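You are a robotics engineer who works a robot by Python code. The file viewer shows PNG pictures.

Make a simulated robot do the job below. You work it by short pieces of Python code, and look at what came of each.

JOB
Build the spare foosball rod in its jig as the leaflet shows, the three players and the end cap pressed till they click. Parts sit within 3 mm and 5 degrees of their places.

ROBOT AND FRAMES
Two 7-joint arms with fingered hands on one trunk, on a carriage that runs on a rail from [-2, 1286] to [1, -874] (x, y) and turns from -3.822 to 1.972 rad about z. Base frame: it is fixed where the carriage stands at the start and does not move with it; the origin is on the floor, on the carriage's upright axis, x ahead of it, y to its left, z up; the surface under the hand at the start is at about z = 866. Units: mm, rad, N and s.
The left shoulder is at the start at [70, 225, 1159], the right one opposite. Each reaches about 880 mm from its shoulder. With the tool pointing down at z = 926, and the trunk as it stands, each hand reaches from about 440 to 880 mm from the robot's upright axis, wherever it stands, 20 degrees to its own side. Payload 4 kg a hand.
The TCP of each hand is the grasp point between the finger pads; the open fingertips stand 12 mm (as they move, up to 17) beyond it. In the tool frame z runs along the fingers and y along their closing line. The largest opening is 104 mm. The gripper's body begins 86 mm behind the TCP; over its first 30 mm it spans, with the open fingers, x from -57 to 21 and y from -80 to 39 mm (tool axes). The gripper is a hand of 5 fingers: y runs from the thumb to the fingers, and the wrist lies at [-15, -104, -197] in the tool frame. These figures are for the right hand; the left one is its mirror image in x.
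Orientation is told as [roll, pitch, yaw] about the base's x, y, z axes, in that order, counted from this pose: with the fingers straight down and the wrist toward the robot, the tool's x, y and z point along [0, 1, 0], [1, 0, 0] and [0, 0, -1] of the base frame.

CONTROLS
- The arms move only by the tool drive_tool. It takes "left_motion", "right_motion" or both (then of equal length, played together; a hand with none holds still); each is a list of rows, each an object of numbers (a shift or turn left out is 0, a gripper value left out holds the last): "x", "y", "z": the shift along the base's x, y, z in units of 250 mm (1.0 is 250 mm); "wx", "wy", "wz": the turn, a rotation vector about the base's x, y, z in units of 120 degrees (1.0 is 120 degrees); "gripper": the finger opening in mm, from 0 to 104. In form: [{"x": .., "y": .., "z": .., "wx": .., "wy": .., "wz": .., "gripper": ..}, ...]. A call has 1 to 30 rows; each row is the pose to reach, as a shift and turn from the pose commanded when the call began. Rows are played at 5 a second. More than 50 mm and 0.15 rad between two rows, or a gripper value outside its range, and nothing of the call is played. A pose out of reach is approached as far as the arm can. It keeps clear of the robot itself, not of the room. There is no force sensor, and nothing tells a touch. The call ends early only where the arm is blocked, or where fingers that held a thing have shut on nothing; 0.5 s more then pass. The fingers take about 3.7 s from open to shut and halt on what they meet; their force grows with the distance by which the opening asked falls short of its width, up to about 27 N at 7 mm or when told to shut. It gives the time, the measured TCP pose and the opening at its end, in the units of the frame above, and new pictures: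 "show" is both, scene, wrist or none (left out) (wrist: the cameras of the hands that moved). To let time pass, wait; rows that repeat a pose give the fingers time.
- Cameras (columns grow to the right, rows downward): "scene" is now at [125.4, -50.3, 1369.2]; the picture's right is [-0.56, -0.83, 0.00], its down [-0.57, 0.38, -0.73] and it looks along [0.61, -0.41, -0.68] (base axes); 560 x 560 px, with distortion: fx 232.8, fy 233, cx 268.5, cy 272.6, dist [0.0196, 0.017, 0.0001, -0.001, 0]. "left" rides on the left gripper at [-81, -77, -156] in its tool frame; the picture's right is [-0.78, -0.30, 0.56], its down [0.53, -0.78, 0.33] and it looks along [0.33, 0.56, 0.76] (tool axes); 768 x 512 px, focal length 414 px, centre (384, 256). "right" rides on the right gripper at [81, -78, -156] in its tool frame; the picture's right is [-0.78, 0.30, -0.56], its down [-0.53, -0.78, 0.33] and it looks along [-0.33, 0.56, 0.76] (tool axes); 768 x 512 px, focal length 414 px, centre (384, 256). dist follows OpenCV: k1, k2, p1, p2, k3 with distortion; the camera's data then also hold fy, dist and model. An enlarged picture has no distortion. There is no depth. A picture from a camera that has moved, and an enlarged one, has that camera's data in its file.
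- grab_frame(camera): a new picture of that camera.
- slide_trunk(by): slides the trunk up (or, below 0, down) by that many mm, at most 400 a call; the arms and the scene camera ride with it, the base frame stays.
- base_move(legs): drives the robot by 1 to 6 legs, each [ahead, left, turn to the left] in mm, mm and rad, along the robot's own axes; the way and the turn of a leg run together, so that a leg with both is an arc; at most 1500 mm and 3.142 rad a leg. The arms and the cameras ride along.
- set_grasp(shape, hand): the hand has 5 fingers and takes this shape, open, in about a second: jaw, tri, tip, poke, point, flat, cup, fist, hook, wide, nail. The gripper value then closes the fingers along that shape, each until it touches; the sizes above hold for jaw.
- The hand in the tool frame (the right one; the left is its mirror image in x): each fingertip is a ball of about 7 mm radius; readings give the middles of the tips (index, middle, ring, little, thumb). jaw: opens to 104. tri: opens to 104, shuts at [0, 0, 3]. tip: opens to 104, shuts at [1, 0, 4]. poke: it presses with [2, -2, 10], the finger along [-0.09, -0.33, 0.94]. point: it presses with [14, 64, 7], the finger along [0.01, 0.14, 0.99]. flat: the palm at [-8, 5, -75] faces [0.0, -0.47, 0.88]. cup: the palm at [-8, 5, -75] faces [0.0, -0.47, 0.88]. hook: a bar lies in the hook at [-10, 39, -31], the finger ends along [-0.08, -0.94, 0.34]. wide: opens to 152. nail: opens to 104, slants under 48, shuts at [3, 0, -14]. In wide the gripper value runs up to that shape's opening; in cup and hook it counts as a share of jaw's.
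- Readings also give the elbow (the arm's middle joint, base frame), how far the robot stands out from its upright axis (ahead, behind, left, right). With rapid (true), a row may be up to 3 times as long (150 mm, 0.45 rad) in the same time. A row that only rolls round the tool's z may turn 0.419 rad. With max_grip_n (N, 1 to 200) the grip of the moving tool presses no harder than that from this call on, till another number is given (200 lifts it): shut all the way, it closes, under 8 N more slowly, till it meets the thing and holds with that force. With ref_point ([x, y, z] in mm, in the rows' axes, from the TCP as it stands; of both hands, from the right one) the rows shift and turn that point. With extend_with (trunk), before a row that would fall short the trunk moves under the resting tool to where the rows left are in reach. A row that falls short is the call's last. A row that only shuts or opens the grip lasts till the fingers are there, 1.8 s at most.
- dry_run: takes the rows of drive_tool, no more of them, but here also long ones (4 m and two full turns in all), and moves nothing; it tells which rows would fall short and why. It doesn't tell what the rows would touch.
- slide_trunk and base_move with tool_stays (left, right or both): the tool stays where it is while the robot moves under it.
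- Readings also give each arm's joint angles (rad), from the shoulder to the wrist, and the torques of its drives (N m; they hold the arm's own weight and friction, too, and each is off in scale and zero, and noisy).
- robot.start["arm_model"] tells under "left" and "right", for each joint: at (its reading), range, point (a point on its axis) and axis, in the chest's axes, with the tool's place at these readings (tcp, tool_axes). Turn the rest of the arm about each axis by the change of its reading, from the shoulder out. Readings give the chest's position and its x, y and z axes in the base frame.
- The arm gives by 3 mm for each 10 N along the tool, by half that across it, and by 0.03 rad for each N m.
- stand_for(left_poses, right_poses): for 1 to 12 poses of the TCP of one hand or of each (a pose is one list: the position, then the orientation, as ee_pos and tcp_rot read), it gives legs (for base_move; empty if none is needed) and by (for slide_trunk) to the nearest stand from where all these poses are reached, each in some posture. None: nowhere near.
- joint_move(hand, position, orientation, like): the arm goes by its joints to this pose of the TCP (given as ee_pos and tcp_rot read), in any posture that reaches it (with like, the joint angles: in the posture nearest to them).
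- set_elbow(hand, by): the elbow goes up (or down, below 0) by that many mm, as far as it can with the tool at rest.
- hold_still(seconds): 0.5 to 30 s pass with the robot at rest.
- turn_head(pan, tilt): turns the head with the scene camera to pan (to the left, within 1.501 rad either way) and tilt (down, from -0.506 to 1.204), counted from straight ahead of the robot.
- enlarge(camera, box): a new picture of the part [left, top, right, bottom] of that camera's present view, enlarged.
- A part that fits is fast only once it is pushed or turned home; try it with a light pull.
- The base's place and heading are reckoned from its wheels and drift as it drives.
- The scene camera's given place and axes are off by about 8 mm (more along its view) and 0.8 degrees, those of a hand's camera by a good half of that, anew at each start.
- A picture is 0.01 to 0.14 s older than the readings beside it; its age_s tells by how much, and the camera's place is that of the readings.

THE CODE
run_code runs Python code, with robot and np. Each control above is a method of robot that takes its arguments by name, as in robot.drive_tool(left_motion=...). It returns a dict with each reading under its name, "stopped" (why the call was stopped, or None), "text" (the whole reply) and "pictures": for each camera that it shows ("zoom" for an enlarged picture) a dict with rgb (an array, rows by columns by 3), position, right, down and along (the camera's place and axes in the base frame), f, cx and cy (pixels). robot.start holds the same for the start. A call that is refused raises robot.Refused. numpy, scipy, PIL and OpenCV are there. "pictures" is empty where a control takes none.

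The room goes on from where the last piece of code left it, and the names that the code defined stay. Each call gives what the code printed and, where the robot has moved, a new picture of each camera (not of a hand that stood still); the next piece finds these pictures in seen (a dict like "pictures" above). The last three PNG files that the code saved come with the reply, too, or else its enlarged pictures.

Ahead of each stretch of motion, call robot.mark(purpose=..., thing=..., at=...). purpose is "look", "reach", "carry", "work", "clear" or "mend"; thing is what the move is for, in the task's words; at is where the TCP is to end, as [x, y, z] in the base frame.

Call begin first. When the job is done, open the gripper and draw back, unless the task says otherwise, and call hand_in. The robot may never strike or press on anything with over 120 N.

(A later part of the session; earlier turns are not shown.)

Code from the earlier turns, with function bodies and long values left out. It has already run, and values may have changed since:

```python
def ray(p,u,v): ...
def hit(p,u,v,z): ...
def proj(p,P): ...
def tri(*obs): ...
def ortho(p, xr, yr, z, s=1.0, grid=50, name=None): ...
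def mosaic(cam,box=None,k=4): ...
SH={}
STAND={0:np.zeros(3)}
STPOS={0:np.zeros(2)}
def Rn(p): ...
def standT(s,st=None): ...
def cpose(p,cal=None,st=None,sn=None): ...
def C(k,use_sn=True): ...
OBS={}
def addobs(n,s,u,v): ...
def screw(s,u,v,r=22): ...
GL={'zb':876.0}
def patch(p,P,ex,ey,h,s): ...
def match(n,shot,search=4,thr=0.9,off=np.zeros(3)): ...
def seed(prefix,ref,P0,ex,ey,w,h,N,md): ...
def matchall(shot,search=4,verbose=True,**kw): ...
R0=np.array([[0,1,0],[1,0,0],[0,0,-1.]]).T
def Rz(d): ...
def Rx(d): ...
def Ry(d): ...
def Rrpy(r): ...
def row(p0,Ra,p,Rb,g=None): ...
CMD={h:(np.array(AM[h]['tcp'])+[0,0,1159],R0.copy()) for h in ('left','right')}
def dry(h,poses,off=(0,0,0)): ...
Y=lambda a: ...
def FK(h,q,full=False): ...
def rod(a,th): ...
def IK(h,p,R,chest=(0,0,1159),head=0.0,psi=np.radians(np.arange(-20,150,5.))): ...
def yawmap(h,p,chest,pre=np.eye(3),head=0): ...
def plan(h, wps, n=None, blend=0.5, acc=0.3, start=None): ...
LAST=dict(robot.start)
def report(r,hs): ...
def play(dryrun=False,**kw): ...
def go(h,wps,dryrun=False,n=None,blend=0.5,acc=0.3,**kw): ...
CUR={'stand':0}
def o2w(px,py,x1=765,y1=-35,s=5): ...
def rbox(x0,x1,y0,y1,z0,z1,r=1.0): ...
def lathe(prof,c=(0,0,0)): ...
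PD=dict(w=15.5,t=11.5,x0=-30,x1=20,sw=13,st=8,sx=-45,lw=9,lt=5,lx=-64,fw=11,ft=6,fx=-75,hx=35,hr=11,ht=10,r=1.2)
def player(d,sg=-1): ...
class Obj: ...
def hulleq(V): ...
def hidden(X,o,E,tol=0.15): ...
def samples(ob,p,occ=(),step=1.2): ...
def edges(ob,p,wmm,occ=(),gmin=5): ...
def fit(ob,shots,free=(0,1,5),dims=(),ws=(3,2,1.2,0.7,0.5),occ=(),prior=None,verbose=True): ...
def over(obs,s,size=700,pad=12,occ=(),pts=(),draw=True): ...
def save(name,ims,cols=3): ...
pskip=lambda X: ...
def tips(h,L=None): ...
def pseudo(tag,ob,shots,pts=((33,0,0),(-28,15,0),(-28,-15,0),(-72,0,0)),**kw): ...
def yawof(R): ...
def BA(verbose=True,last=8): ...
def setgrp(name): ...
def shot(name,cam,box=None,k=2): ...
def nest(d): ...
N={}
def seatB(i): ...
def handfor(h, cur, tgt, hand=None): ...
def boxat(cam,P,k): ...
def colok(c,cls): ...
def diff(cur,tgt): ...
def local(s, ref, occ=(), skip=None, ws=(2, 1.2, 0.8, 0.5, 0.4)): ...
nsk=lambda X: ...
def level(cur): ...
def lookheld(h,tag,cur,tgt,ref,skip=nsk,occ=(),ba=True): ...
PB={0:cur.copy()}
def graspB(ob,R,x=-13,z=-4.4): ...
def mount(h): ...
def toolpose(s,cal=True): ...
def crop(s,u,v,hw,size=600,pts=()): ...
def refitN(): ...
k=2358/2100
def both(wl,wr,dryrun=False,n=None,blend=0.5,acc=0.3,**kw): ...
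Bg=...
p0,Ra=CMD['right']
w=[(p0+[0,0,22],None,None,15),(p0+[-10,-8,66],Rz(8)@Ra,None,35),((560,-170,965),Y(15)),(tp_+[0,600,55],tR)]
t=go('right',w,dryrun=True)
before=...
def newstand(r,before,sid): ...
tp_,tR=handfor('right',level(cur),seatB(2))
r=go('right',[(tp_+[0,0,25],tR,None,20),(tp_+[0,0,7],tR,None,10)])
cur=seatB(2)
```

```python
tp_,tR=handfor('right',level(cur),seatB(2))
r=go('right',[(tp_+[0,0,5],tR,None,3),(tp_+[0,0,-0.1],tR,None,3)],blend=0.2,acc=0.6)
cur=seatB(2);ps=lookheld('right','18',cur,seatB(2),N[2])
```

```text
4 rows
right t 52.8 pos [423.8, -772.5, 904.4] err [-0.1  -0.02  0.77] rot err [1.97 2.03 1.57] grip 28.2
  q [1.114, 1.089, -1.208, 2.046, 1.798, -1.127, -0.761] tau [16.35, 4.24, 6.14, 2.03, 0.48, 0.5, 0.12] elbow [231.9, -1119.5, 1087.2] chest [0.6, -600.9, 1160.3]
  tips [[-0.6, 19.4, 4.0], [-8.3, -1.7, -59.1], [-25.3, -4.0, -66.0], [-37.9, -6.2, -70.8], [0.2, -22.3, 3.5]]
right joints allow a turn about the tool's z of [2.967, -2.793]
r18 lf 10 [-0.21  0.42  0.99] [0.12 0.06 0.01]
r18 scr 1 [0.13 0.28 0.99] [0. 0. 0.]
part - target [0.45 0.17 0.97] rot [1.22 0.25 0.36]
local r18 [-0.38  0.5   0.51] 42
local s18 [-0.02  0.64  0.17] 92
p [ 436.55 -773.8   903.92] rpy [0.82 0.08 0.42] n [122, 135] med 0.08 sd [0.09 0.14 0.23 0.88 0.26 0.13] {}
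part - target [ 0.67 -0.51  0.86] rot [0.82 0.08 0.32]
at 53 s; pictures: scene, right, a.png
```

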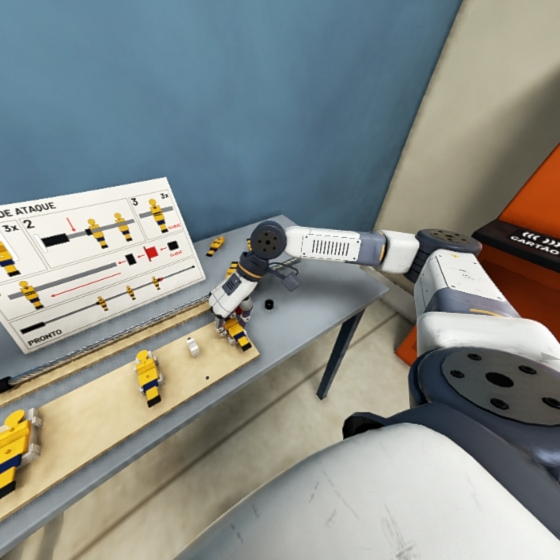

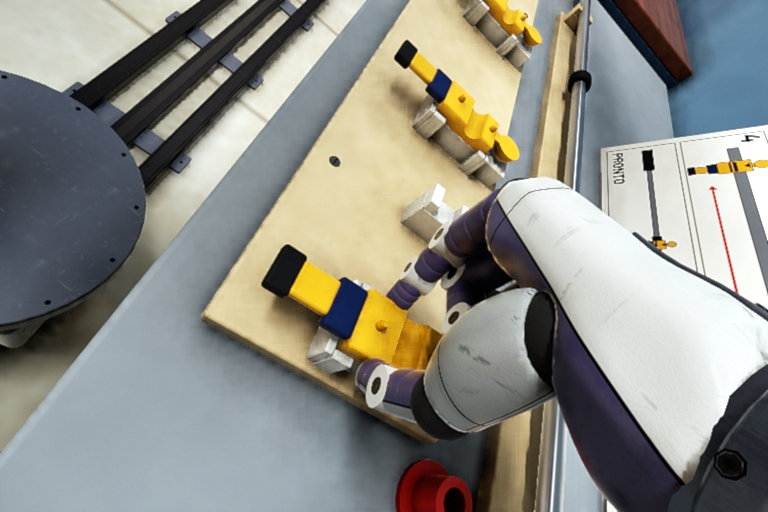

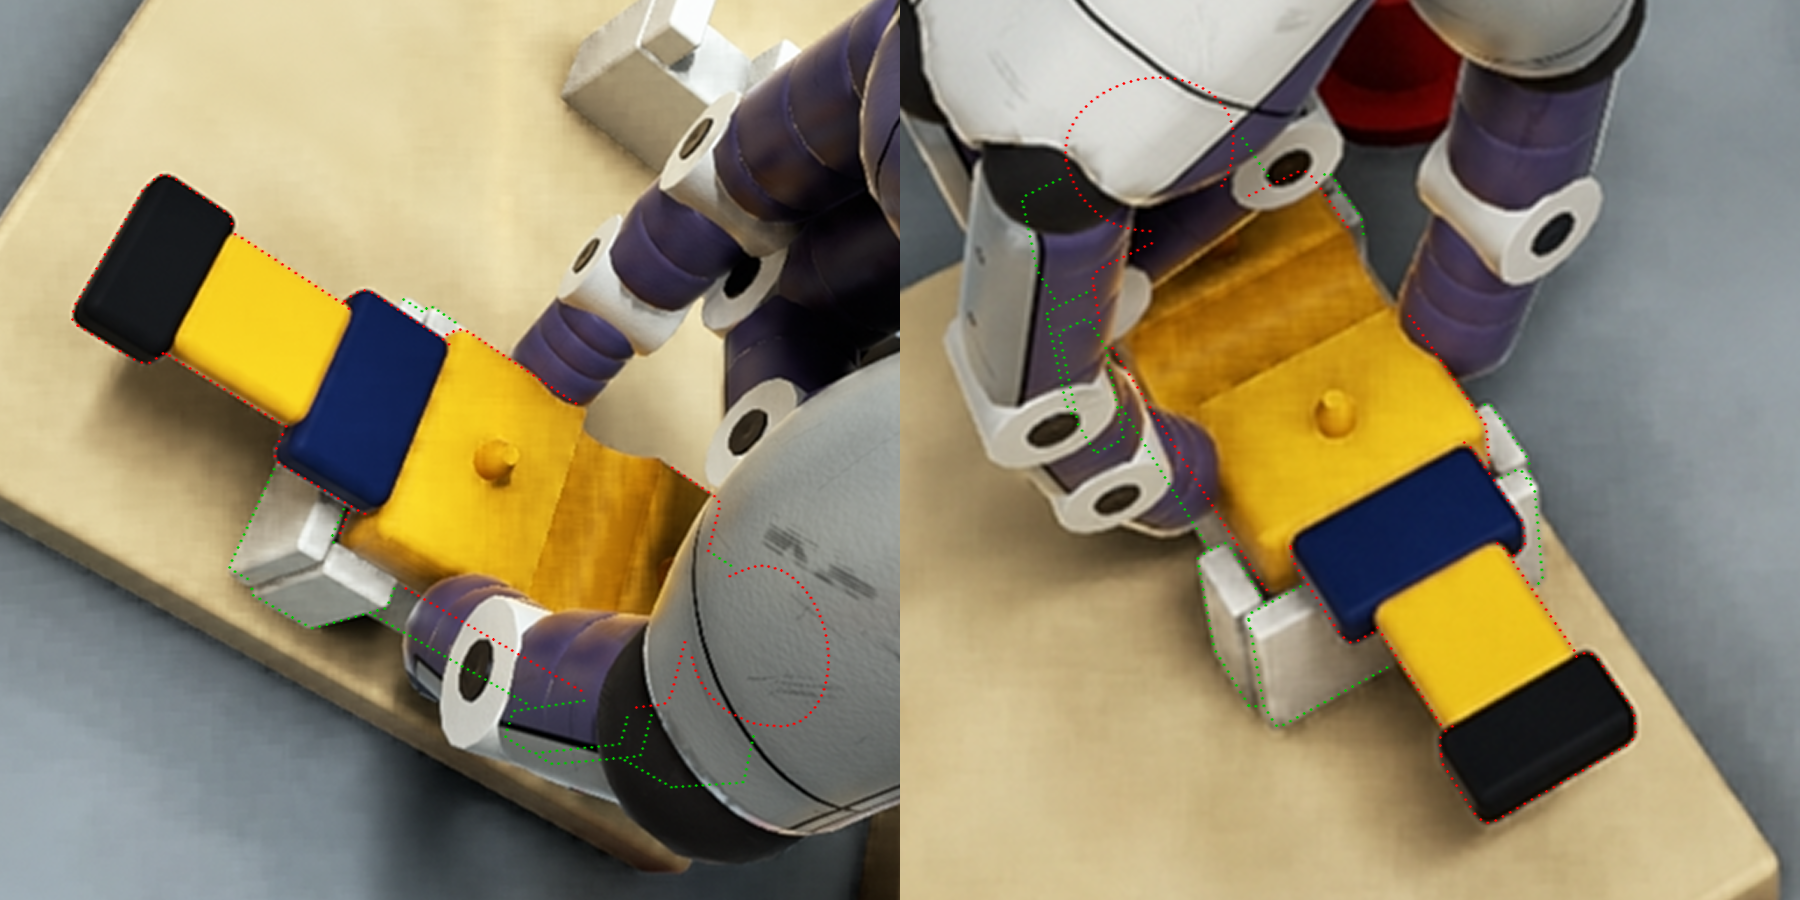

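```python
RY=Rx(90)  # local z -> -y
RD=dict(h0=0.0,h1=108,hr0=15.5,hr1=15.5,b0=405,b1=421,br=11.7,L=1146,rr=7)
def rodm(d):
    return [(lathe([(d['hr0']-3,d['h0']),(d['hr0'],d['h0']+3),(d['hr0'],d['h0']+15)]),'k'),(lathe([(d['hr1'],d['h1']-20),(d['hr1'],d['h1']-5),(d['hr1']-4,d['h1'])]),'k'),(lathe([(15.3,d['h0']+14),(15.3,d['h1']-19)]),'-'),
      (lathe([(d['br']-.7,d['b0']),(d['br'],d['b0']+.7),(d['br'],d['b1']-.7),(d['br']-.7,d['b1'])]),'k'),(lathe([(d['rr'],d['h1']-2),(d['rr'],d['L'])]),'-')]
ROD=Obj(rodm,RD,[554,44,896],RY)
fit(ROD,['s0','l0','r0','l13','l16','s16','r16','r17'],(0,2,5),['h0','h1','hr0','hr1','b0','b1','br'],ws=(4,3,2,1.2,.7,.5))
SD=dict(t=12,w=25,h=50)
STOP=Obj(lambda d:[(rbox(-d['w'],d['w'],0,d['t'],0,d['h'],.5),'w')],SD,[435,47,GL['zb']],np.eye(3))
c=tri((C('l0'),355,1246),(C('s0'),163*k,1224*k))[0];c2=tri((C('l0'),410,1400),(C('s0'),188*k,1341*k))[0];print(c,c2)
STOP.p[:2]=(c+c2)[:2]/2;SD['h']=(c+c2)[2]/2-GL['zb']
fit(STOP,['s0','l0','l13'],(0,1),list(SD))
VD=dict(t=8,w=15,h=23,g=8,h2=33)
def vsup(d): return [(rbox(-d['w'],d['w'],-d['t'],d['t'],0,d['h'],.5),'w')]+[(rbox(s*d['g'],s*d['w'],-d['t'],d['t'],d['h']-.5,d['h2'],.5),'w') for s in(-1,1)]
V1=Obj(vsup,VD,[435,-127,GL['zb']],np.eye(3));V2=Obj(vsup,VD,[435.5,-679,GL['zb']],np.eye(3))
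V1.p[:2]=hit(C('l0'),866,1110,GL['zb']+20)[:2];print(V1.p)
fit(V1,['s0','l0','r0','r4','r7'],(0,1),list(VD));fit(V2,['s0','s13','s16','l16','r16'],(0,1),list(VD))
sub=lambda o,i:Obj(lambda d:[o.fn(d)[i]],o.d,o.p,o.R)
save('a.png',[over([sub(ROD,0),ROD],'l0',500),over([sub(ROD,0),ROD],'s0',500),over([sub(ROD,3),ROD],'r0',500),over([sub(ROD,3),ROD],'l16',500),over([STOP],'l0',500),over([STOP],'s0',500),over([V1],'r4',500),over([V2],'r16',500)],4)
```

```text
p [554.05  44.   895.52] rpy [90.    0.    0.06] n [169, 99, 117, 113, 84, 65, 59, 61] med 0.12 sd [0.07 0.07 0.01] {'h0': -0.56, 'h1': 109.3, 'hr0': 15.64, 'hr1': 15.62, 'b0': 404.29, 'b1': 419.41, 'br': 12.22}
[459.31  46.05 916.79] [408.01  46.58 919.15]
p [435.03  45.64 872.74] rpy [0. 0. 0.] n [110, 93, 127] med 0.08 sd [0.07 0.06] {'t': 13.99, 'w': 24.79, 'h': 44.57}
[ 434.83 -122.53  872.74]
p [ 435.13 -123.23  872.74] rpy [0. 0. 0.] n [94, 103, 66, 99, 99] med 0.09 sd [0.04 0.05] {'t': 8.0, 'w': 14.85, 'h': 23.31, 'g': 8.05, 'h2': 32.25}
p [ 435.74 -677.65  872.74] rpy [0. 0. 0.] n [94, 88, 112, 72, 77] med 0.09 sd [0.05 0.05] {'t': 7.86, 'w': 14.85, 'h': 23.12, 'g': 8.02, 'h2': 31.98}
at 53 s; pictures: a.png
```

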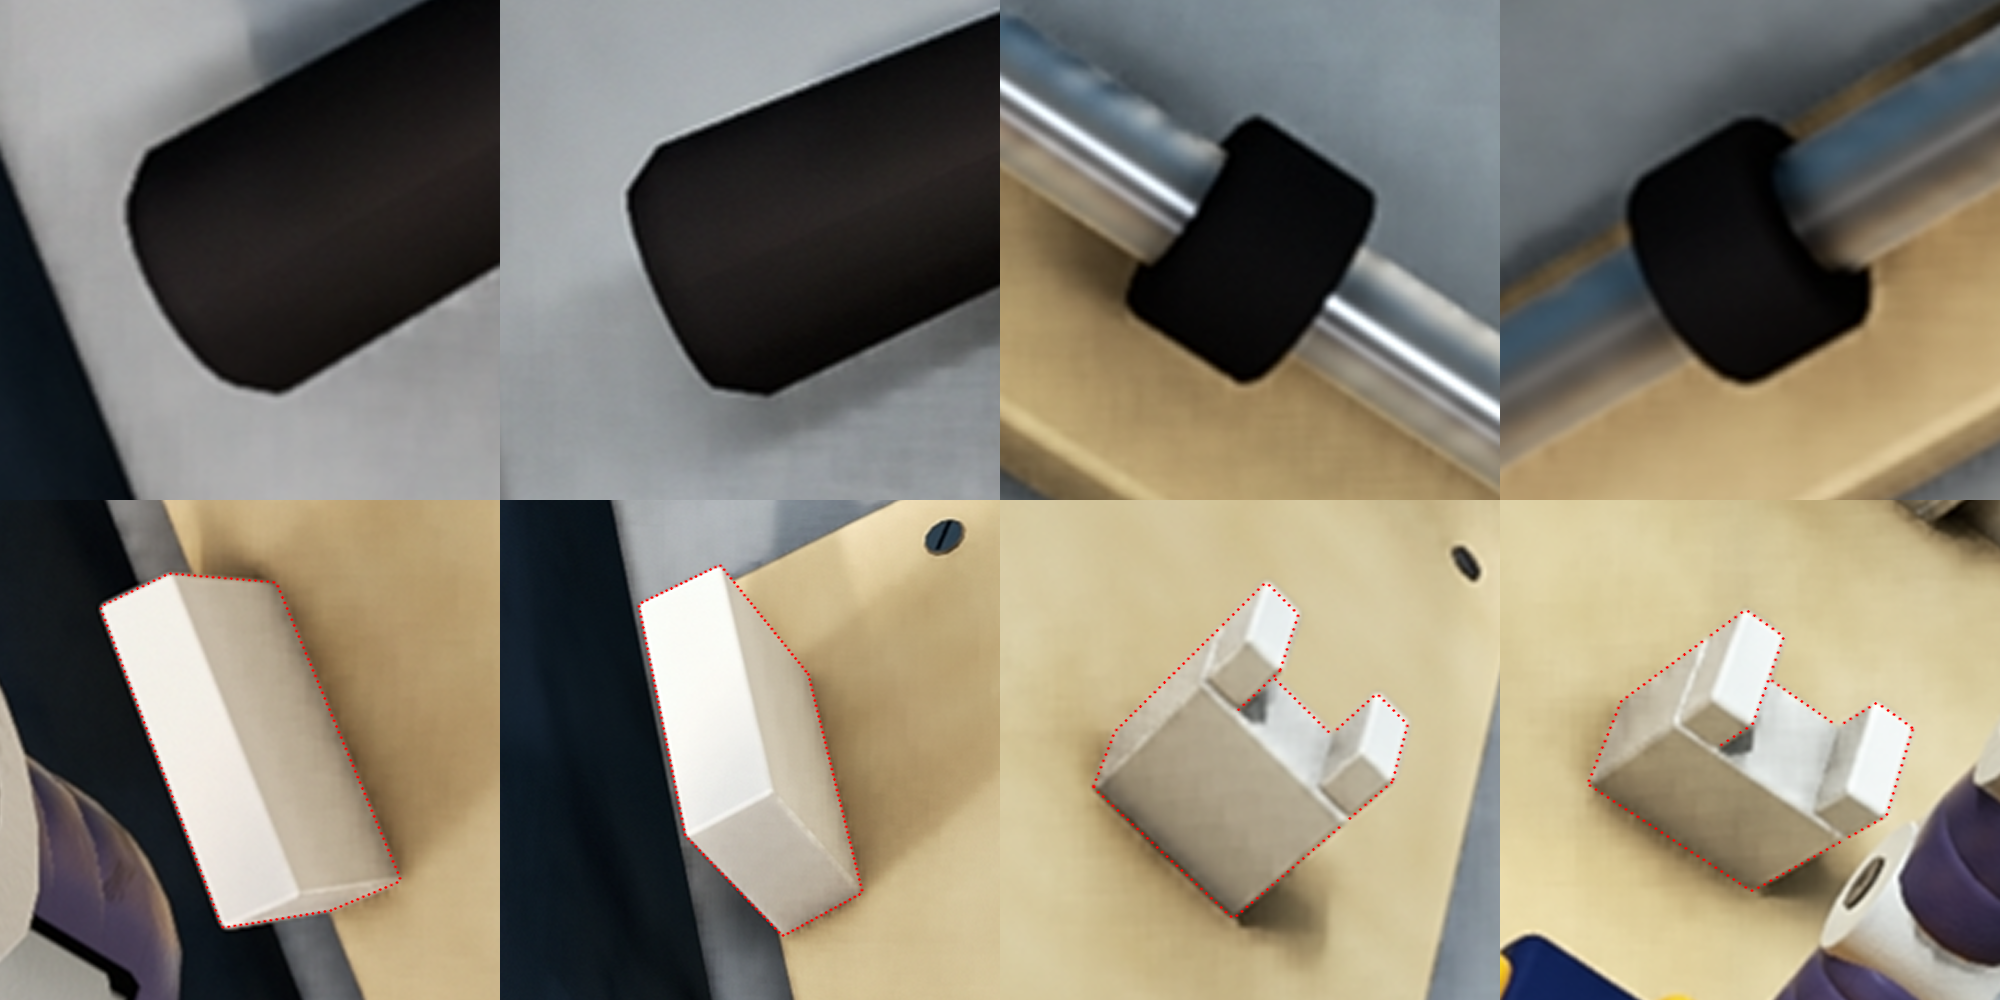

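```python
ch=np.array(LAST['chest position'])
for tilt in (10,15,20):
  for p in [(554,-270,896),(435,-270,935),(435,-270,903)]:
    o=IK('left',p,Ry(tilt)@R0,ch);print(tilt,p,round(o['d']),o['-'][1][4:30:2],o['+'][1][4:30:2])
RR=Ry(18)@R0
o=IK('left',(545,-270,990),RR,ch);i=np.argmin(abs(o['psi']-45));qL=o['-'][0][i];print(qL,o['elbow'][i])
q0=np.array(LAST['left_joint angles'])
for s in np.linspace(0,1,9):
    P,T,pts,_=FK('left',q0+(qL-q0)*s,True);print(P+ch,pts[5]+ch,pts[3]+ch)
print(dry('left',[((545,-270,990),RR),((554,-270,896),RR),((435,-270,935),RR),((435,-270,903),RR)])['text'])
print(dry('right',[((430,-775,950),Y(90)),((545,-950,990),RR),((554,-950,896),RR),((435,-950,935),RR),((435,-950,903),RR)])['text'])
```

```text
10 (554, -270, 896) 435 [0.08 0.12 0.17 0.25 0.34 0.44 0.55 0.67 0.69 0.69 0.49 0.19 0.22] [-0.07 -0.13  0.01  0.13  0.24  0.34  0.43  0.51  0.58  0.64  0.49  0.19
  0.22]
10 (435, -270, 935) 320 [-0.22 -0.16 -0.07  0.04  0.16  0.26  0.26  0.26  0.26  0.26  0.26  0.26
  0.26] [-0.22 -0.16 -0.07  0.04  0.16  0.26  0.26  0.26  0.26  0.26  0.26  0.26
  0.26]
10 (435, -270, 903) 323 [-0.13 -0.06  0.02  0.12  0.23  0.27  0.27  0.27  0.27  0.27  0.27  0.27
  0.27] [-0.13 -0.08  0.02  0.12  0.23  0.27  0.27  0.27  0.27  0.27  0.27  0.27
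  0.27]
15 (554, -270, 896) 452 [0.01 0.05 0.1  0.18 0.27 0.37 0.49 0.61 0.73 0.76 0.53 0.23 0.18] [-0.09 -0.13  0.    0.12  0.23  0.32  0.4   0.47  0.53  0.58  0.53  0.23
  0.18]
15 (435, -270, 935) 337 [-0.3  -0.23 -0.14 -0.03  0.09  0.22  0.32  0.32  0.32  0.32  0.32  0.32
  0.32] [-0.3  -0.23 -0.14 -0.03  0.09  0.22  0.32  0.32  0.32  0.32  0.32  0.32
  0.32]
15 (435, -270, 903) 339 [-0.2  -0.14 -0.06  0.04  0.15  0.28  0.33  0.33  0.33  0.33  0.31  0.33
  0.33] [-0.2  -0.14 -0.06  0.04  0.15  0.28  0.33  0.33  0.33  0.33  0.31  0.33
  0.33]
20 (554, -270, 896) 471 [-0.05 -0.01  0.04  0.12  0.21  0.31  0.42  0.54  0.66  0.79  0.56  0.27
  0.14] [-0.11 -0.14 -0.01  0.11  0.21  0.3   0.38  0.44  0.48  0.52  0.54  0.27
  0.14]
20 (435, -270, 935) 355 [-0.36 -0.3  -0.21 -0.11  0.02  0.15  0.29  0.38  0.38  0.38  0.38  0.38
  0.38] [-0.36 -0.3  -0.21 -0.11  0.02  0.15  0.29  0.38  0.38  0.38  0.38  0.38
  0.38]
20 (435, -270, 903) 357 [-0.27 -0.22 -0.14 -0.04  0.08  0.21  0.34  0.39  0.39  0.39  0.21  0.39
  0.39] [-0.27 -0.22 -0.14 -0.04  0.08  0.21  0.34  0.39  0.39  0.39  0.21  0.39
  0.39]
[ 0.93  0.83 -0.47  1.75  1.   -1.89  0.47] [ 269.83 -130.85 1032.79]
[ 425.66 -490.61 1241.27] [ 321.04 -475.8  1438.52] [ 286.68 -175.62 1331.09]
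[ 381.23 -603.88 1260.67] [ 351.16 -458.18 1427.82] [ 306.85 -170.2  1293.89]
[ 359.18 -654.36 1363.56] [ 381.84 -437.12 1412.2 ] [ 320.58 -164.7  1254.5 ]
[ 414.07 -618.64 1478.97] [ 411.92 -412.85 1391.11] [ 327.68 -159.12 1214.03]
[ 535.3  -518.37 1517.32] [ 440.1  -385.67 1364.36] [ 328.14 -153.49 1173.59]
[ 656.62 -403.49 1437.29] [ 464.95 -355.9  1332.11] [ 322.15 -147.83 1134.25]
[ 707.63 -319.23 1272.05] [ 485.09 -323.94 1294.91] [ 310.05 -142.16 1097.06]
[ 661.49 -280.69 1099.88] [ 499.28 -290.19 1253.72] [ 292.36 -136.5  1062.95]
[ 544.98 -270.04  989.88] [ 506.54 -255.08 1209.81] [ 269.77 -130.87 1032.76]
every row is in reach
left fingertips at the last pose, as now bent (base frame): [[489.0, -276.0, 883.0], [490.0, -259.0, 881.0], [492.0, -242.0, 885.0], [495.0, -227.0, 904.0], [378.0, -270.0, 920.0]]
every row is in reach
right fingertips at the last pose, as now bent (base frame): [[452.0, -950.0, 894.0], [451.0, -958.0, 960.0], [452.0, -975.0, 968.0], [451.0, -987.0, 973.0], [413.0, -950.0, 907.0]]
at 53 s; pictures: scene
```

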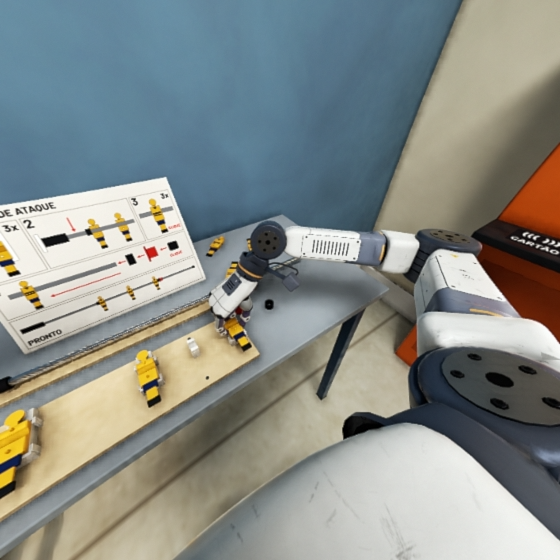

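```python
p=dict(seen['left']) if 'left' in seen else None
u=(np.array([684,24])-[384,256])*SH['l16']['f']/413.8+[SH['l16']['cx'],SH['l16']['cy']];u2=(np.array([691,1])-[384,256])*SH['l16']['f']/413.8+[SH['l16']['cx'],SH['l16']['cy']]
print(hit(C('l16'),*u,866),hit(C('l16'),*u2,866))
RR=Ry(12)@R0
pre=[((545,-270-273,990),RR),((554,-270-273,896),RR),((435,-270-273,903),RR),((450,-270-273,980),RR)]
off=np.array([0,-273,0])
for seq in ([((633,-871,930),Y(53)),((633,-871,872),Y(53)),((620,-860,950),Y(53)),((540,-700,970),Y(-20)),((420,-583,950),Y(-90)),((420,-583,915),Y(-90))],
  [((717,-996,930),Y(71)),((717,-996,872),Y(71))],
  [((717,-996,930),Rz(71)@Rx(20)@R0),((717,-996,872),Rz(71)@Rx(20)@R0)],
  [((717,-996,930),Rz(71)@Rx(-20)@R0),((717,-996,872),Rz(71)@Rx(-20)@R0),((540,-700,970),Rz(-10)@Rx(-20)@R0),((420,-393,950),Rz(-90)@Rx(-20)@R0)]):
    print(dry('left',pre+seq,off)['text'].split('\n')[0])
```

```text
[ 762.   -848.27  866.  ] [ 786.36 -873.79  866.  ]
left hand would fall short: row 9, 10 (row 9: joint 7 at its end (1 is at the shoulder); short by 109.0 mm and 0.785 rad; another posture of the arm reaches the last pose; with extend_with the robot looks for a place from which the rows are in reach)
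left hand would fall short: row 5, 6 (row 5: the arm is stretched; short by 81.0 mm and 0.192 rad; no clear posture reaches the last pose from here; with extend_with the robot looks for a place from which the rows are in reach)
left hand would fall short: row 5, 6 (row 5: the arm is stretched; short by 128.0 mm and 0.297 rad; no clear posture reaches the last pose from here; with extend_with the robot looks for a place from which the rows are in reach)
left hand would fall short: row 5, 6, 8 (row 5: joint 2 at its end (1 is at the shoulder); short by 32.0 mm and 0.087 rad; another posture of the arm reaches the last pose; with extend_with the robot looks for a place from which the rows are in reach)
at 53 s; pictures: scene
```

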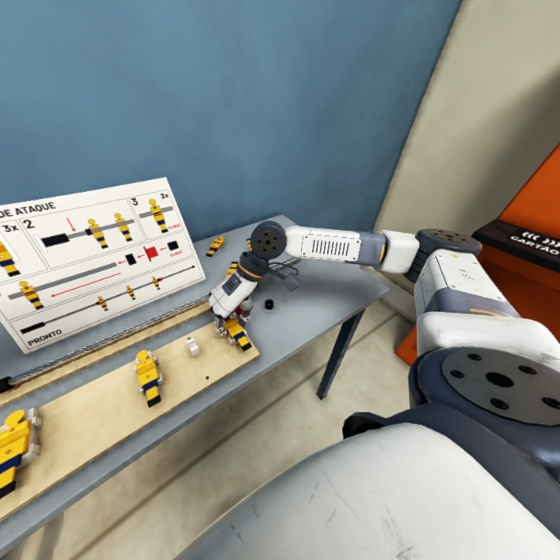

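```python
pre=[((430,-775,950),Y(90)),((545,-950,990),RR),((554,-950,896),RR),((435,-950,935),RR),((435,-950,903),RR),((450,-950,980),RR)]
for tl in (20,):
  G=lambda a,t:Rz(a)@Ry(t)@Y(90)
  for seq in ([((633,-871,950),G(-150,tl)),((633,-871,930),G(143,tl)),((633,-871,872),G(143,tl)),((620,-860,950),G(143,tl)),((540,-700,970),G(-110,tl)),((420,-583,950),G(0,tl)),((420,-583,915),G(0,tl)),((420,-393,915),G(0,tl))],
    [((717,-996,930),G(161,tl)),((717,-996,872),G(161,tl)),((560,-880,970),G(-100,tl)),((420,-773,915),G(0,tl))],
    [((801,-889,930),G(-46,-tl)),((801,-889,872),G(-46,-tl)),((420,-393,915),G(0,-tl))]):
    print(tl,dry('right',pre+seq)['text'].split('\n')[0])
for p,R in [((633,-871,872),G(143,20)),((717,-996,872),G(161,20)),((801,-889,872),G(-46,-20)),((420,-393,915),G(0,20)),((420,-393,915),G(0,-20)),((420,-583,915),G(0,-20)),((420,-773,915),G(0,-20))]:
    o=IK('right',p,R,ch);print(p,None if o is None else (round(o['d']),o['-'][1][4:30:2]))
```

```text
20 right hand would fall short: row 8, 9, 10, 11 (row 8: joint 6 at its end (1 is at the shoulder); short by 8.0 mm and 1.78 rad; another posture of the arm reaches the last pose; with extend_with the robot looks for a place from which the rows are in reach)
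20 right hand would fall short: row 7, 8, 9 (row 7: joint 7 at its end (1 is at the shoulder); short by 70.0 mm and 1.1 rad; another posture of the arm reaches the last pose; with extend_with the robot looks for a place from which the rows are in reach)
20 every row is in reach
(633, -871, 872) (577, array([-0.09, -0.15, -0.2 , -0.24, -0.25, -0.24, -0.21, -0.16, -0.1 ,
       -0.02, -0.06, -0.09, -0.11]))
(717, -996, 872) (615, array([0.33, 0.29, 0.26, 0.24, 0.23, 0.23, 0.25, 0.28, 0.32, 0.38, 0.44,
       0.47, 0.4 ]))
(801, -889, 872) (633, array([0.55, 0.61, 0.67, 0.67, 0.67, 0.67, 0.67, 0.67, 0.67, 0.67, 0.67,
       0.58, 0.39]))
(420, -393, 915) (546, array([-0.15, -0.06,  0.03,  0.12,  0.19,  0.25,  0.31,  0.35,  0.38,
        0.39,  0.39,  0.38,  0.35]))
(420, -393, 915) (446, array([-0.15, -0.05,  0.05,  0.14,  0.21,  0.28,  0.34,  0.38,  0.41,
        0.43,  0.43,  0.41,  0.38]))
(420, -583, 915) (331, array([0.03, 0.1 , 0.18, 0.28, 0.3 , 0.3 , 0.3 , 0.3 , 0.3 , 0.3 , 0.3 ,
       0.3 , 0.3 ]))
(420, -773, 915) (305, array([-0.12,  0.02,  0.16,  0.21,  0.21,  0.21,  0.21,  0.21,  0.21,
        0.21,  0.21,  0.19,  0.21]))
at 53 s; pictures: scene
```

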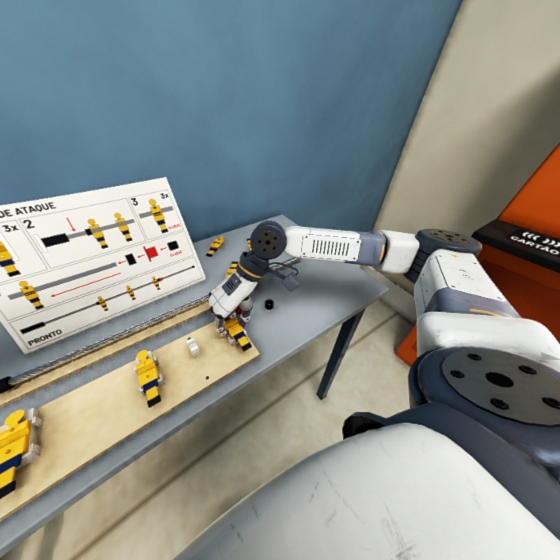

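```python
G=lambda a,t,s=1:Rz(a)@Ry(t)@Y(90*s)
def best(h,p,R,ch,head=0,br='-'):
    o=IK(h,p,R,np.array(ch,float),head)
    if o is None: return '   .   '
    m=o[br][1].copy();m[(o['psi']>115)|(o['psi']<10)]=-1;i=np.argmax(m);return '%5.2f/%d'%(m[i],o['psi'][i])
print('right, F1 pick -127 / place -90 at nest3, by tilt')
for z in (1060,1160,1260,1360):
    print(z,[best('right',(633,-871,872),G(143,t),(0,-601,z)) for t in (-30,-20,-10,0,10,20)])
    print(z,'  place',[best('right',(420,-773,915),G(0,t,-1),(0,-601,z)) for t in (-20,-10,0,10,20,30,40)],'pick',[best('right',(633,-871,872),G(143,t,-1),(0,-601,z)) for t in (0,20,30)])
pre=[((545,-270-273,990),RR),((554,-270-273,896),RR),((435,-270-273,903),RR),((450,-270-273,980),RR)]
for t in (-25,0,20):
  for yn in (-393,-583,-773):
    seq=[((633,-871,930),G(143,t,-1)),((633,-871,872),G(143,t,-1)),((620,-860,950),G(143,t,-1)),((530,(yn-860)/2,970),G(70,t,-1)),((420,yn,950),G(0,t,-1)),((420,yn,915),G(0,t,-1))]
    print(t,yn,dry('left',pre+seq,off)['text'].split('\n')[0][:150])
```

```text
right, F1 pick -127 / place -90 at nest3, by tilt
1060 ['   .   ', '   .   ', '-0.07/115', ' 0.01/115', ' 0.06/115', '-0.02/105']
1060   place ['-0.03/115', '-0.09/110', '-0.03/115', '-0.04/115', '-0.08/115', '-0.14/115', '-0.22/115'] pick [' 0.97/85', ' 0.82/65', ' 0.70/50']
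1160 ['   .   ', '   .   ', ' 0.07/115', ' 0.15/115', ' 0.11/105', '-0.02/90']
1160   place [' 0.08/115', '-0.01/115', '-0.10/105', ' 0.06/115', ' 0.07/115', ' 0.00/115', '-0.08/115'] pick [' 1.06/80', ' 0.86/55', ' 0.76/35']
1260 ['   .   ', '   .   ', '   .   ', ' 0.28/115', ' 0.16/90', ' 0.06/75']
1260   place [' 0.17/115', ' 0.04/115', '-0.05/95', ' 0.06/105', ' 0.19/115', ' 0.13/115', ' 0.04/115'] pick [' 1.14/80', ' 1.00/50', ' 0.90/35']
1360 ['   .   ', '   .   ', '   .   ', '   .   ', ' 0.15/10', ' 0.32/14']
1360   place [' 0.23/115', ' 0.05/115', ' 0.04/90', ' 0.12/100', ' 0.26/115', ' 0.24/115', ' 0.15/115'] pick [' 0.92/50', ' 1.18/85', ' 1.14/75']
-25 -393 left hand would fall short: row 6, 9, 10 (row 6: the arm would meet the robot's body; short by 58.0 mm and 0.0 rad; another posture of the arm reaches
-25 -583 left hand would fall short: row 6, 9, 10 (row 6: the arm would meet the robot's body; short by 58.0 mm and 0.0 rad; another posture of the arm reaches
-25 -773 left hand would fall short: row 6 (row 6: the arm would meet the robot's body; short by 58.0 mm and 0.0 rad; another posture of the arm reaches the la
0 -393 left hand would fall short: row 9, 10 (row 9: joint 7 at its end (1 is at the shoulder); short by 209.0 mm and 0.977 rad; another posture of the arm r
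0 -583 left hand would fall short: row 9, 10 (row 9: joint 7 at its end (1 is at the shoulder); short by 109.0 mm and 0.75 rad; another posture of the arm re
0 -773 left hand would fall short: row 9, 10 (row 9: joint 7 at its end (1 is at the shoulder); short by 44.0 mm and 0.454 rad; another posture of the arm re
20 -393 left hand would fall short: row 9, 10 (row 9: joint 7 at its end (1 is at the shoulder); short by 234.0 mm and 1.117 rad; another posture of the arm r
20 -583 left hand would fall short: row 9, 10 (row 9: joint 7 at its end (1 is at the shoulder); short by 127.0 mm and 0.89 rad; another posture of the arm re
20 -773 left hand would fall short: row 9, 10 (row 9: joint 7 at its end (1 is at the shoulder); short by 59.0 mm and 0.593 rad; another posture of the arm re
at 53 s; pictures: scene
```

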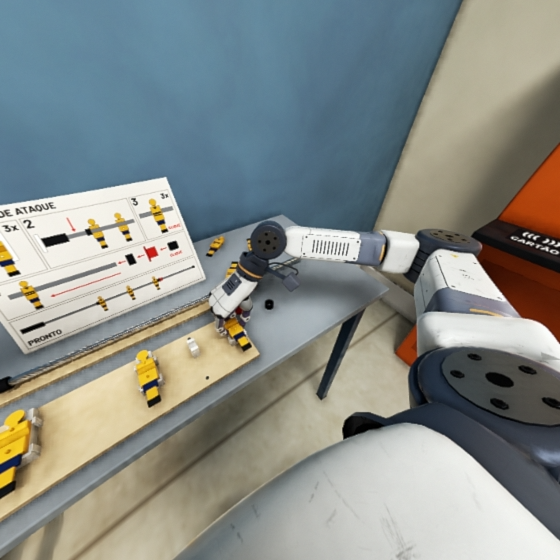

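```python
for dz in (0,80):
 for t in (-8,-14,-20,-26):
    yn=-773;pre=[((545,-270-273,990+dz),RR),((554,-270-273,896+dz),RR),((435,-270-273,903+dz),RR),((450,-270-273,980+dz),RR)]
    seq=[((633,-871,930),G(143,t,-1)),((633,-871,872),G(143,t,-1)),((620,-860,950),G(143,t,-1)),((530,(yn-860)/2,970),G(70,t,-1)),((420,yn,950),G(0,t,-1)),((420,yn,915),G(0,t,-1)),((420,yn,895),G(0,t,-1))]
    print(dz,t,yn,dry('left',pre+seq,off+[0,0,dz])['text'].split('\n')[0][:150])
for dz in (60,100,140):
 for t in (0,6,12):
    pre=[((430,-775,950+dz),Y(90)),((545,-950,990+dz),RR)]
    seq=[((620,-871,960),G(-160,t)),((633,-871,930),G(143,t)),((633,-871,872),G(143,t)),((620,-860,950),G(143,t)),((540,-700,970),G(-110,t)),((420,-583,950),G(0,t)),((420,-583,915),G(0,t))]
    print('R',dz,t,dry('right',pre+seq,[0,0,dz])['text'].split('\n')[0][:150])
```

```text
0 -8 -773 left hand would fall short: row 9, 10, 11 (row 9: joint 7 at its end (1 is at the shoulder); short by 32.0 mm and 0.349 rad; another posture of the ar
0 -14 -773 left hand would fall short: row 9, 10, 11 (row 9: joint 3, 7 at its end (1 is at the shoulder); short by 18.0 mm and 0.192 rad; another posture of the
0 -20 -773 left hand would fall short: row 9 (row 9: joint 3, 7 at its end (1 is at the shoulder); short by 5.0 mm and 0.052 rad; another posture of the arm reac
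0 -26 -773 left hand would fall short: row 5, 6 (row 5: the arm would meet the robot's body; short by 3.0 mm and 0.0 rad; another posture of the arm reaches the 
80 -8 -773 left hand would fall short: row 9, 10, 11 (row 9: joint 3, 7 at its end (1 is at the shoulder); short by 14.0 mm and 0.157 rad; another posture of the
80 -14 -773 every row is in reach
80 -20 -773 left hand would fall short: row 6 (row 6: the arm would meet the robot's body; short by 24.0 mm and 0.0 rad; another posture of the arm reaches the la
80 -26 -773 left hand would fall short: row 5, 6, 7 (row 5: the arm is stretched; short by 11.0 mm and 0.035 rad; another posture of the arm reaches the last pose
R 60 0 right hand would fall short: row 4, 5, 6, 7 (row 4: joint 6 at its end (1 is at the shoulder); short by 11.0 mm and 1.588 rad; another posture of the 
R 60 6 right hand would fall short: row 4, 5, 6, 7 (row 4: joint 6 at its end (1 is at the shoulder); short by 12.0 mm and 1.606 rad; another posture of the 
R 60 12 right hand would fall short: row 4, 5, 6, 7 (row 4: joint 6 at its end (1 is at the shoulder); short by 12.0 mm and 1.606 rad; another posture of the 
R 100 0 right hand would fall short: row 4, 5, 6, 7 (row 4: the arm is stretched; short by 12.0 mm and 1.728 rad; another posture of the arm reaches the last 
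R 100 6 right hand would fall short: row 4, 5, 6, 7 (row 4: joint 4 at its end (1 is at the shoulder); short by 12.0 mm and 1.763 rad; another posture of the 
R 100 12 right hand would fall short: row 4, 5, 6, 7 (row 4: the arm is stretched; short by 13.0 mm and 1.798 rad; another posture of the arm reaches the last 
R 140 0 right hand would fall short: row 4, 5, 6, 7 (row 4: joint 4 at its end (1 is at the shoulder); short by 13.0 mm and 1.868 rad; another posture of the 
R 140 6 right hand would fall short: row 4, 5, 6, 7 (row 4: the arm is stretched; short by 13.0 mm and 1.92 rad; another posture of the arm reaches the last p
R 140 12 right hand would fall short: row 4, 5, 6, 7 (row 4: the arm is stretched; short by 13.0 mm and 1.99 rad; another posture of the arm reaches the last p
at 53 s; pictures: scene
```

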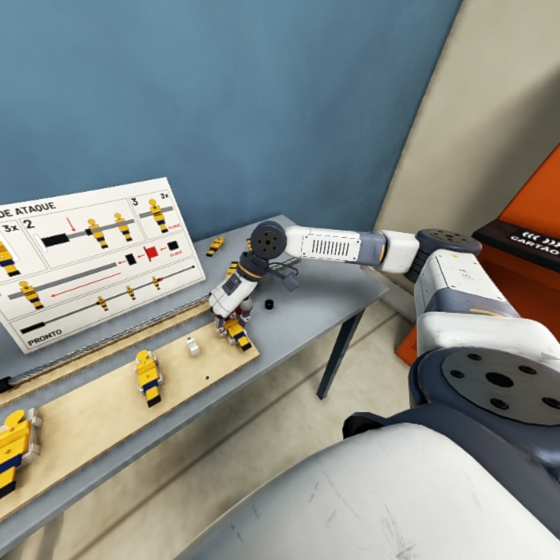

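```python
PB[2]=cur.copy()
def W2B(P,R=None):
    A,b=standT(CUR['stand']);return (A.T@(np.asarray(P,float)-b)) if R is None else (A.T@(np.asarray(P,float)-b),A.T@R)
def rodat(y,rod=None):
    rod=rod or ROD;ax=rod.R[:,2];return rod.p+ax*(y-rod.p[1])/ax[1]
RR=Ry(12)@R0
gL=W2B(rodat(-272)-RR@[0,0,1.5]);gRr=W2B(rodat(-945)-RR@[0,-0.5,1.8]);print(gL,gRr)
p0,Ra=CMD['right']
robot.mark(purpose='clear',thing='third player back half',at=(p0+[0,0,30]).tolist())
r=play(right=[(p0,Ra,46)])
robot.mark(purpose='reach',thing='rod',at=gRr.tolist())
r=go('right',[(p0+[0,0,25],None,46,14),(p0+[10,-14,55],Rz(-8)@Ra,46,35),(gRr+[0,0,62],RR,44),(gRr+[2,0,35],RR,42,20)])
r=robot.turn_head(pan=0.0,tilt=0.85)
o=IK('left',gL+[0,0,95],RR,ch);i=np.argmin(abs(o['psi']-70));qL=o['-'][0][i]
try:
    r=robot.joint_move(hand='left',position=(gL+[0,0,95]).tolist(),orientation=[0,float(np.radians(12)),0],like=qL.tolist())
    CMD['left']=(gL+[0,0,95],RR);report(r,['left'])
except robot.Refused as e: print('refused',e)
```

```text
[ 555.6  -272.5   896.98] [ 556.27 -945.5   897.17]
right t 54.3 pos [423.6, -772.4, 904.5] err [-0.3   0.08  0.87] rot err [1.97 2.03 1.57] grip 46.5
  q [1.114, 1.089, -1.208, 2.046, 1.798, -1.127, -0.761] tau [16.75, 4.76, 6.22, 1.87, 0.51, 0.4, 0.09] elbow [231.9, -1119.5, 1087.2] chest [0.5, -600.9, 1160.3]
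  tips [[-0.7, 30.2, 4.4], [-8.7, -4.5, -48.5], [-25.5, -5.2, -56.8], [-36.9, -8.8, -63.2], [0.2, -31.1, 2.9]]
right joints allow a turn about the tool's z of [2.967, -2.793]
18 rows
right t 58.4 pos [557.7, -946.3, 933.4] err [-0.57 -0.8   1.23] rot err [-0.98  2.56  2.21] grip 43.3
  q [1.279, 1.14, -1.232, 1.777, 1.213, -1.311, 0.63] tau [18.73, 3.84, 7.02, 1.48, -0.14, 0.37, 0.13] elbow [225.3, -1124.5, 1118.9] chest [0.4, -602.0, 1158.0]
  tips [[-0.2, 28.5, 3.6], [-8.7, -4.5, -48.5], [-24.7, -7.2, -55.6], [-35.5, -9.0, -62.2], [0.2, -28.8, 3.1]]
right joints allow a turn about the tool's z of [2.793, -2.094]
left t 64.5 pos [555.3, -273.2, 991.6] err [-0.3  -0.7  -0.38] rot err [-1.95  4.56 -0.58] grip 103.9
  q [1.257, 1.08, -1.021, 1.794, 1.223, -1.515, 0.63] tau [15.31, 0.21, 6.71, 1.67, -0.54, 0.34, -0.06] elbow [242.9, -82.9, 1115.5] chest [0.6, -600.3, 1160.5]
  tips [[-5.2, 58.3, 2.5], [11.3, 59.5, 3.5], [28.1, 60.5, -0.1], [43.3, 57.3, -19.3], [0.2, -58.5, 1.3]]
at 65 s; pictures: scene, right, left
```

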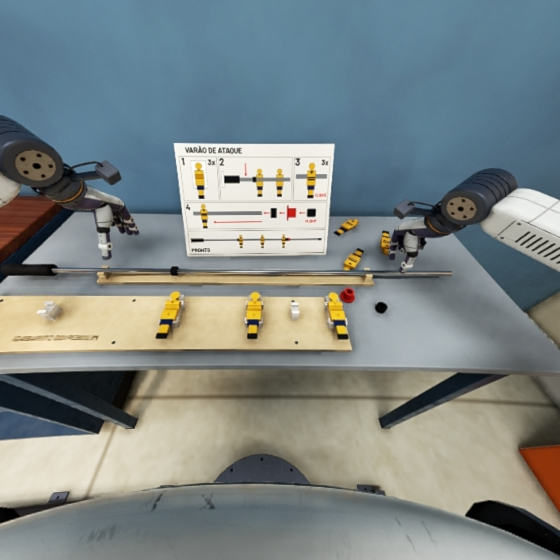

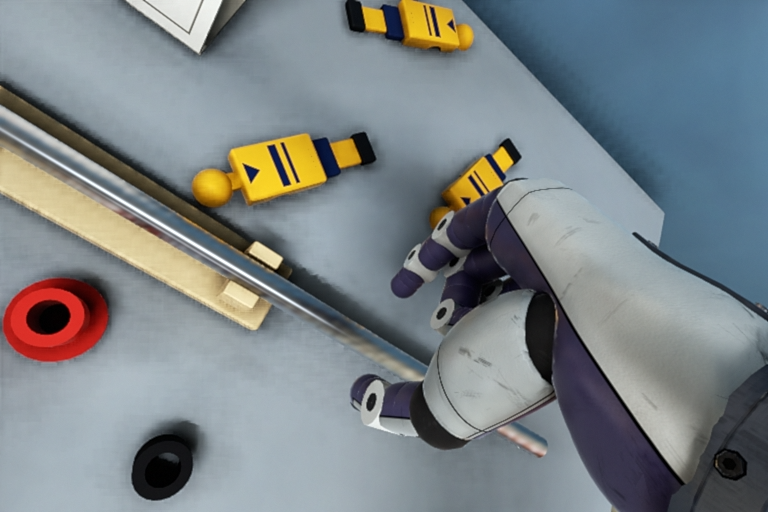

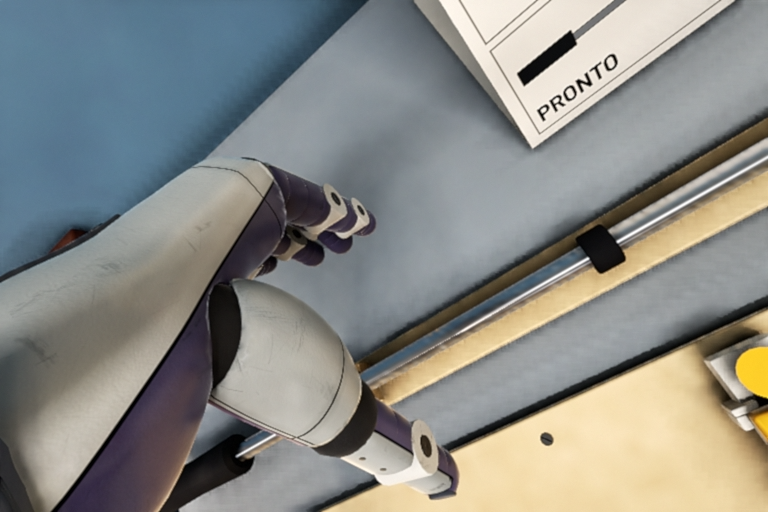

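```python
shot('s19','scene',[0,140,480,360],6);shot('r19','right',None,2);shot('l19','left',None,2)
for s in ('s19','r19','l19'): matchall(s,6,thr=0.92)
BA(last=3)
FD=dict(PD)
front=lambda d:player(d,1)
def px(s,u,v):
    p=SH[s];return (np.array([u,v])-[384,256])*p['f']/413.8+[p['cx'],p['cy']]
zt=GL['zb']-12
F={}
for n,(h_,f_) in dict(F1=((211,188),(364,148)),F2=((442,220),(510,152)),F3=((464,37),(356,17))).items():
    hd=hit(C('r19'),*px('r19',*h_),zt+4);ft=hit(C('r19'),*px('r19',*f_),zt+4);d=hd-ft;a=np.degrees(np.arctan2(d[1],d[0]))
    F[n]=Obj(front,FD,ft+Rz(a)@[69,0,-4],Rz(a),pskip);fit(F[n],['s19','r19'],(0,1,2,5),ws=(4,3,2,1.2,.7,.5))
GD=dict(R=12,r=7.6,h=15)
def circ(r,z): return lathe([(r,z)])
RING=Obj(lambda d:[(lathe([(d['R'],0),(d['R'],d['h'])]),'k')],GD,hit(C('r19'),*px('r19',162,467),zt+8)-[0,0,8],np.eye(3))
BD=dict(R=11.5,r=7.6,h=24,F=18,t=3)
BEAR=Obj(lambda d:[(lathe([(d['F'],0),(d['F'],d['t'])]),'r'),(lathe([(d['R'],d['t']-.5),(d['R'],d['h'])]),'r')],BD,hit(C('r19'),*px('r19',56,320),zt+2)-[0,0,2],np.eye(3))
fit(RING,['s19','r19','s0','r0'],(0,1,2),['R','h']);fit(BEAR,['s19','r19','r16','r17'],(0,1,2),['R','h','F','t'],occ=[N[2]])
PB[2]=seatB(2)
for i in range(3): fit(PB[i],['s19'],(0,1,5),occ=[N[i]]);diff(PB[i],seatB(i))
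save('a.png',[over([F['F1']],'r19',500),over([F['F2']],'s19',500),over([F['F3']],'s19',500),over([PB[2],N[2]],'s19',500),over([RING],'r19',500),over([RING],'s19',500),over([BEAR],'r19',500),over([BEAR],'s19',500)],4)
```

```text
s19 lf 50 [0.34 0.2  1.  ] [0.08 0.06 0.01]
s19 txt 8 [0.18 0.5  1.  ] [0.05 0.03 0.  ]
s19 scr 4 [0.44 0.27 0.98] [0.01 0.19 0.02]
l19 lf 3 [-2.26 -1.13  0.99] [0.03 0.1  0.  ]
l19 scr 1 [-1.87 -0.63  0.98] [0. 0. 0.]
scene [ 15.66   8.86 -10.07   9.33   5.04   3.91] sd [1.11 1.23 1.22 0.7  0.96 1.  ]
left [-4.18  1.16 -0.78  0.82  3.32  7.7 ] sd [1.39 1.24 1.32 0.89 0.76 0.96]
right [ 7.6   2.42 -2.61 -4.09  1.23 -4.65] sd [0.87 0.8  1.04 0.69 0.5  0.87]
stand 1 [-0.58  0.04  0.4 ] [0.58 0.63 0.81]
r18 11 rms 0.09 [-0.2  -0.59 -0.01  0.09 -0.03  0.19]
s19 62 rms 0.11 [-0.15 -0.28 -0.02  0.08  0.37 -0.11]
l19 4 rms 0.09 [-1.28  0.66 -0.84 -0.33 -0.9  -0.21]
zb 872.65 +- 1.08
p [ 620.73 -863.14  860.26] rpy [  0.    0.  143.6] n [151, 237] med 0.12 sd [0.13 0.06 0.16 0.08] {}
p [ 701.26 -992.64  862.42] rpy [  0.    0.  162.3] n [117, 117] med 0.19 sd [0.58 0.4  0.52 0.16] {}
p [ 814.53 -903.8   855.54] rpy [  0.     0.   -49.63] n [191, 145] med 0.32 sd [0.67 0.24 0.5  0.11] {}
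p [ 462.37 -896.92  860.84] rpy [0. 0. 0.] n [79, 25, 75, 81] med 0.06 sd [0.07 0.13 0.14] {'R': 12.35, 'h': 15.74}
p [ 499.49 -822.76  860.5 ] rpy [0. 0. 0.] n [99, 29, 64, 46] med 0.05 sd [0.1  0.06 0.22] {'R': 11.9, 'h': 24.02, 'F': 18.83, 't': 4.02}
p [ 435.75 -392.97  903.43] rpy [ 0.2  -0.23 -0.19] n [206] med 0.10 sd [0.08 0.06 0.08] {}
part - target [0.35 0.15 0.37] rot [ 0.2  -0.23 -0.24]
p [ 435.37 -582.97  903.46] rpy [-0.97 -0.2  -0.99] n [216] med 0.08 sd [0.09 0.06 0.09] {}
part - target [-0.2   0.16  0.4 ] rot [-0.97 -0.19 -1.03]
p [ 436.53 -772.8   903.06] rpy [0.   0.   0.54] n [210] med 0.10 sd [0.1  0.06 0.08] {}
part - target [0.64 0.49 0.  ] rot [0.   0.   0.44]
at 65 s; pictures: a.png
```

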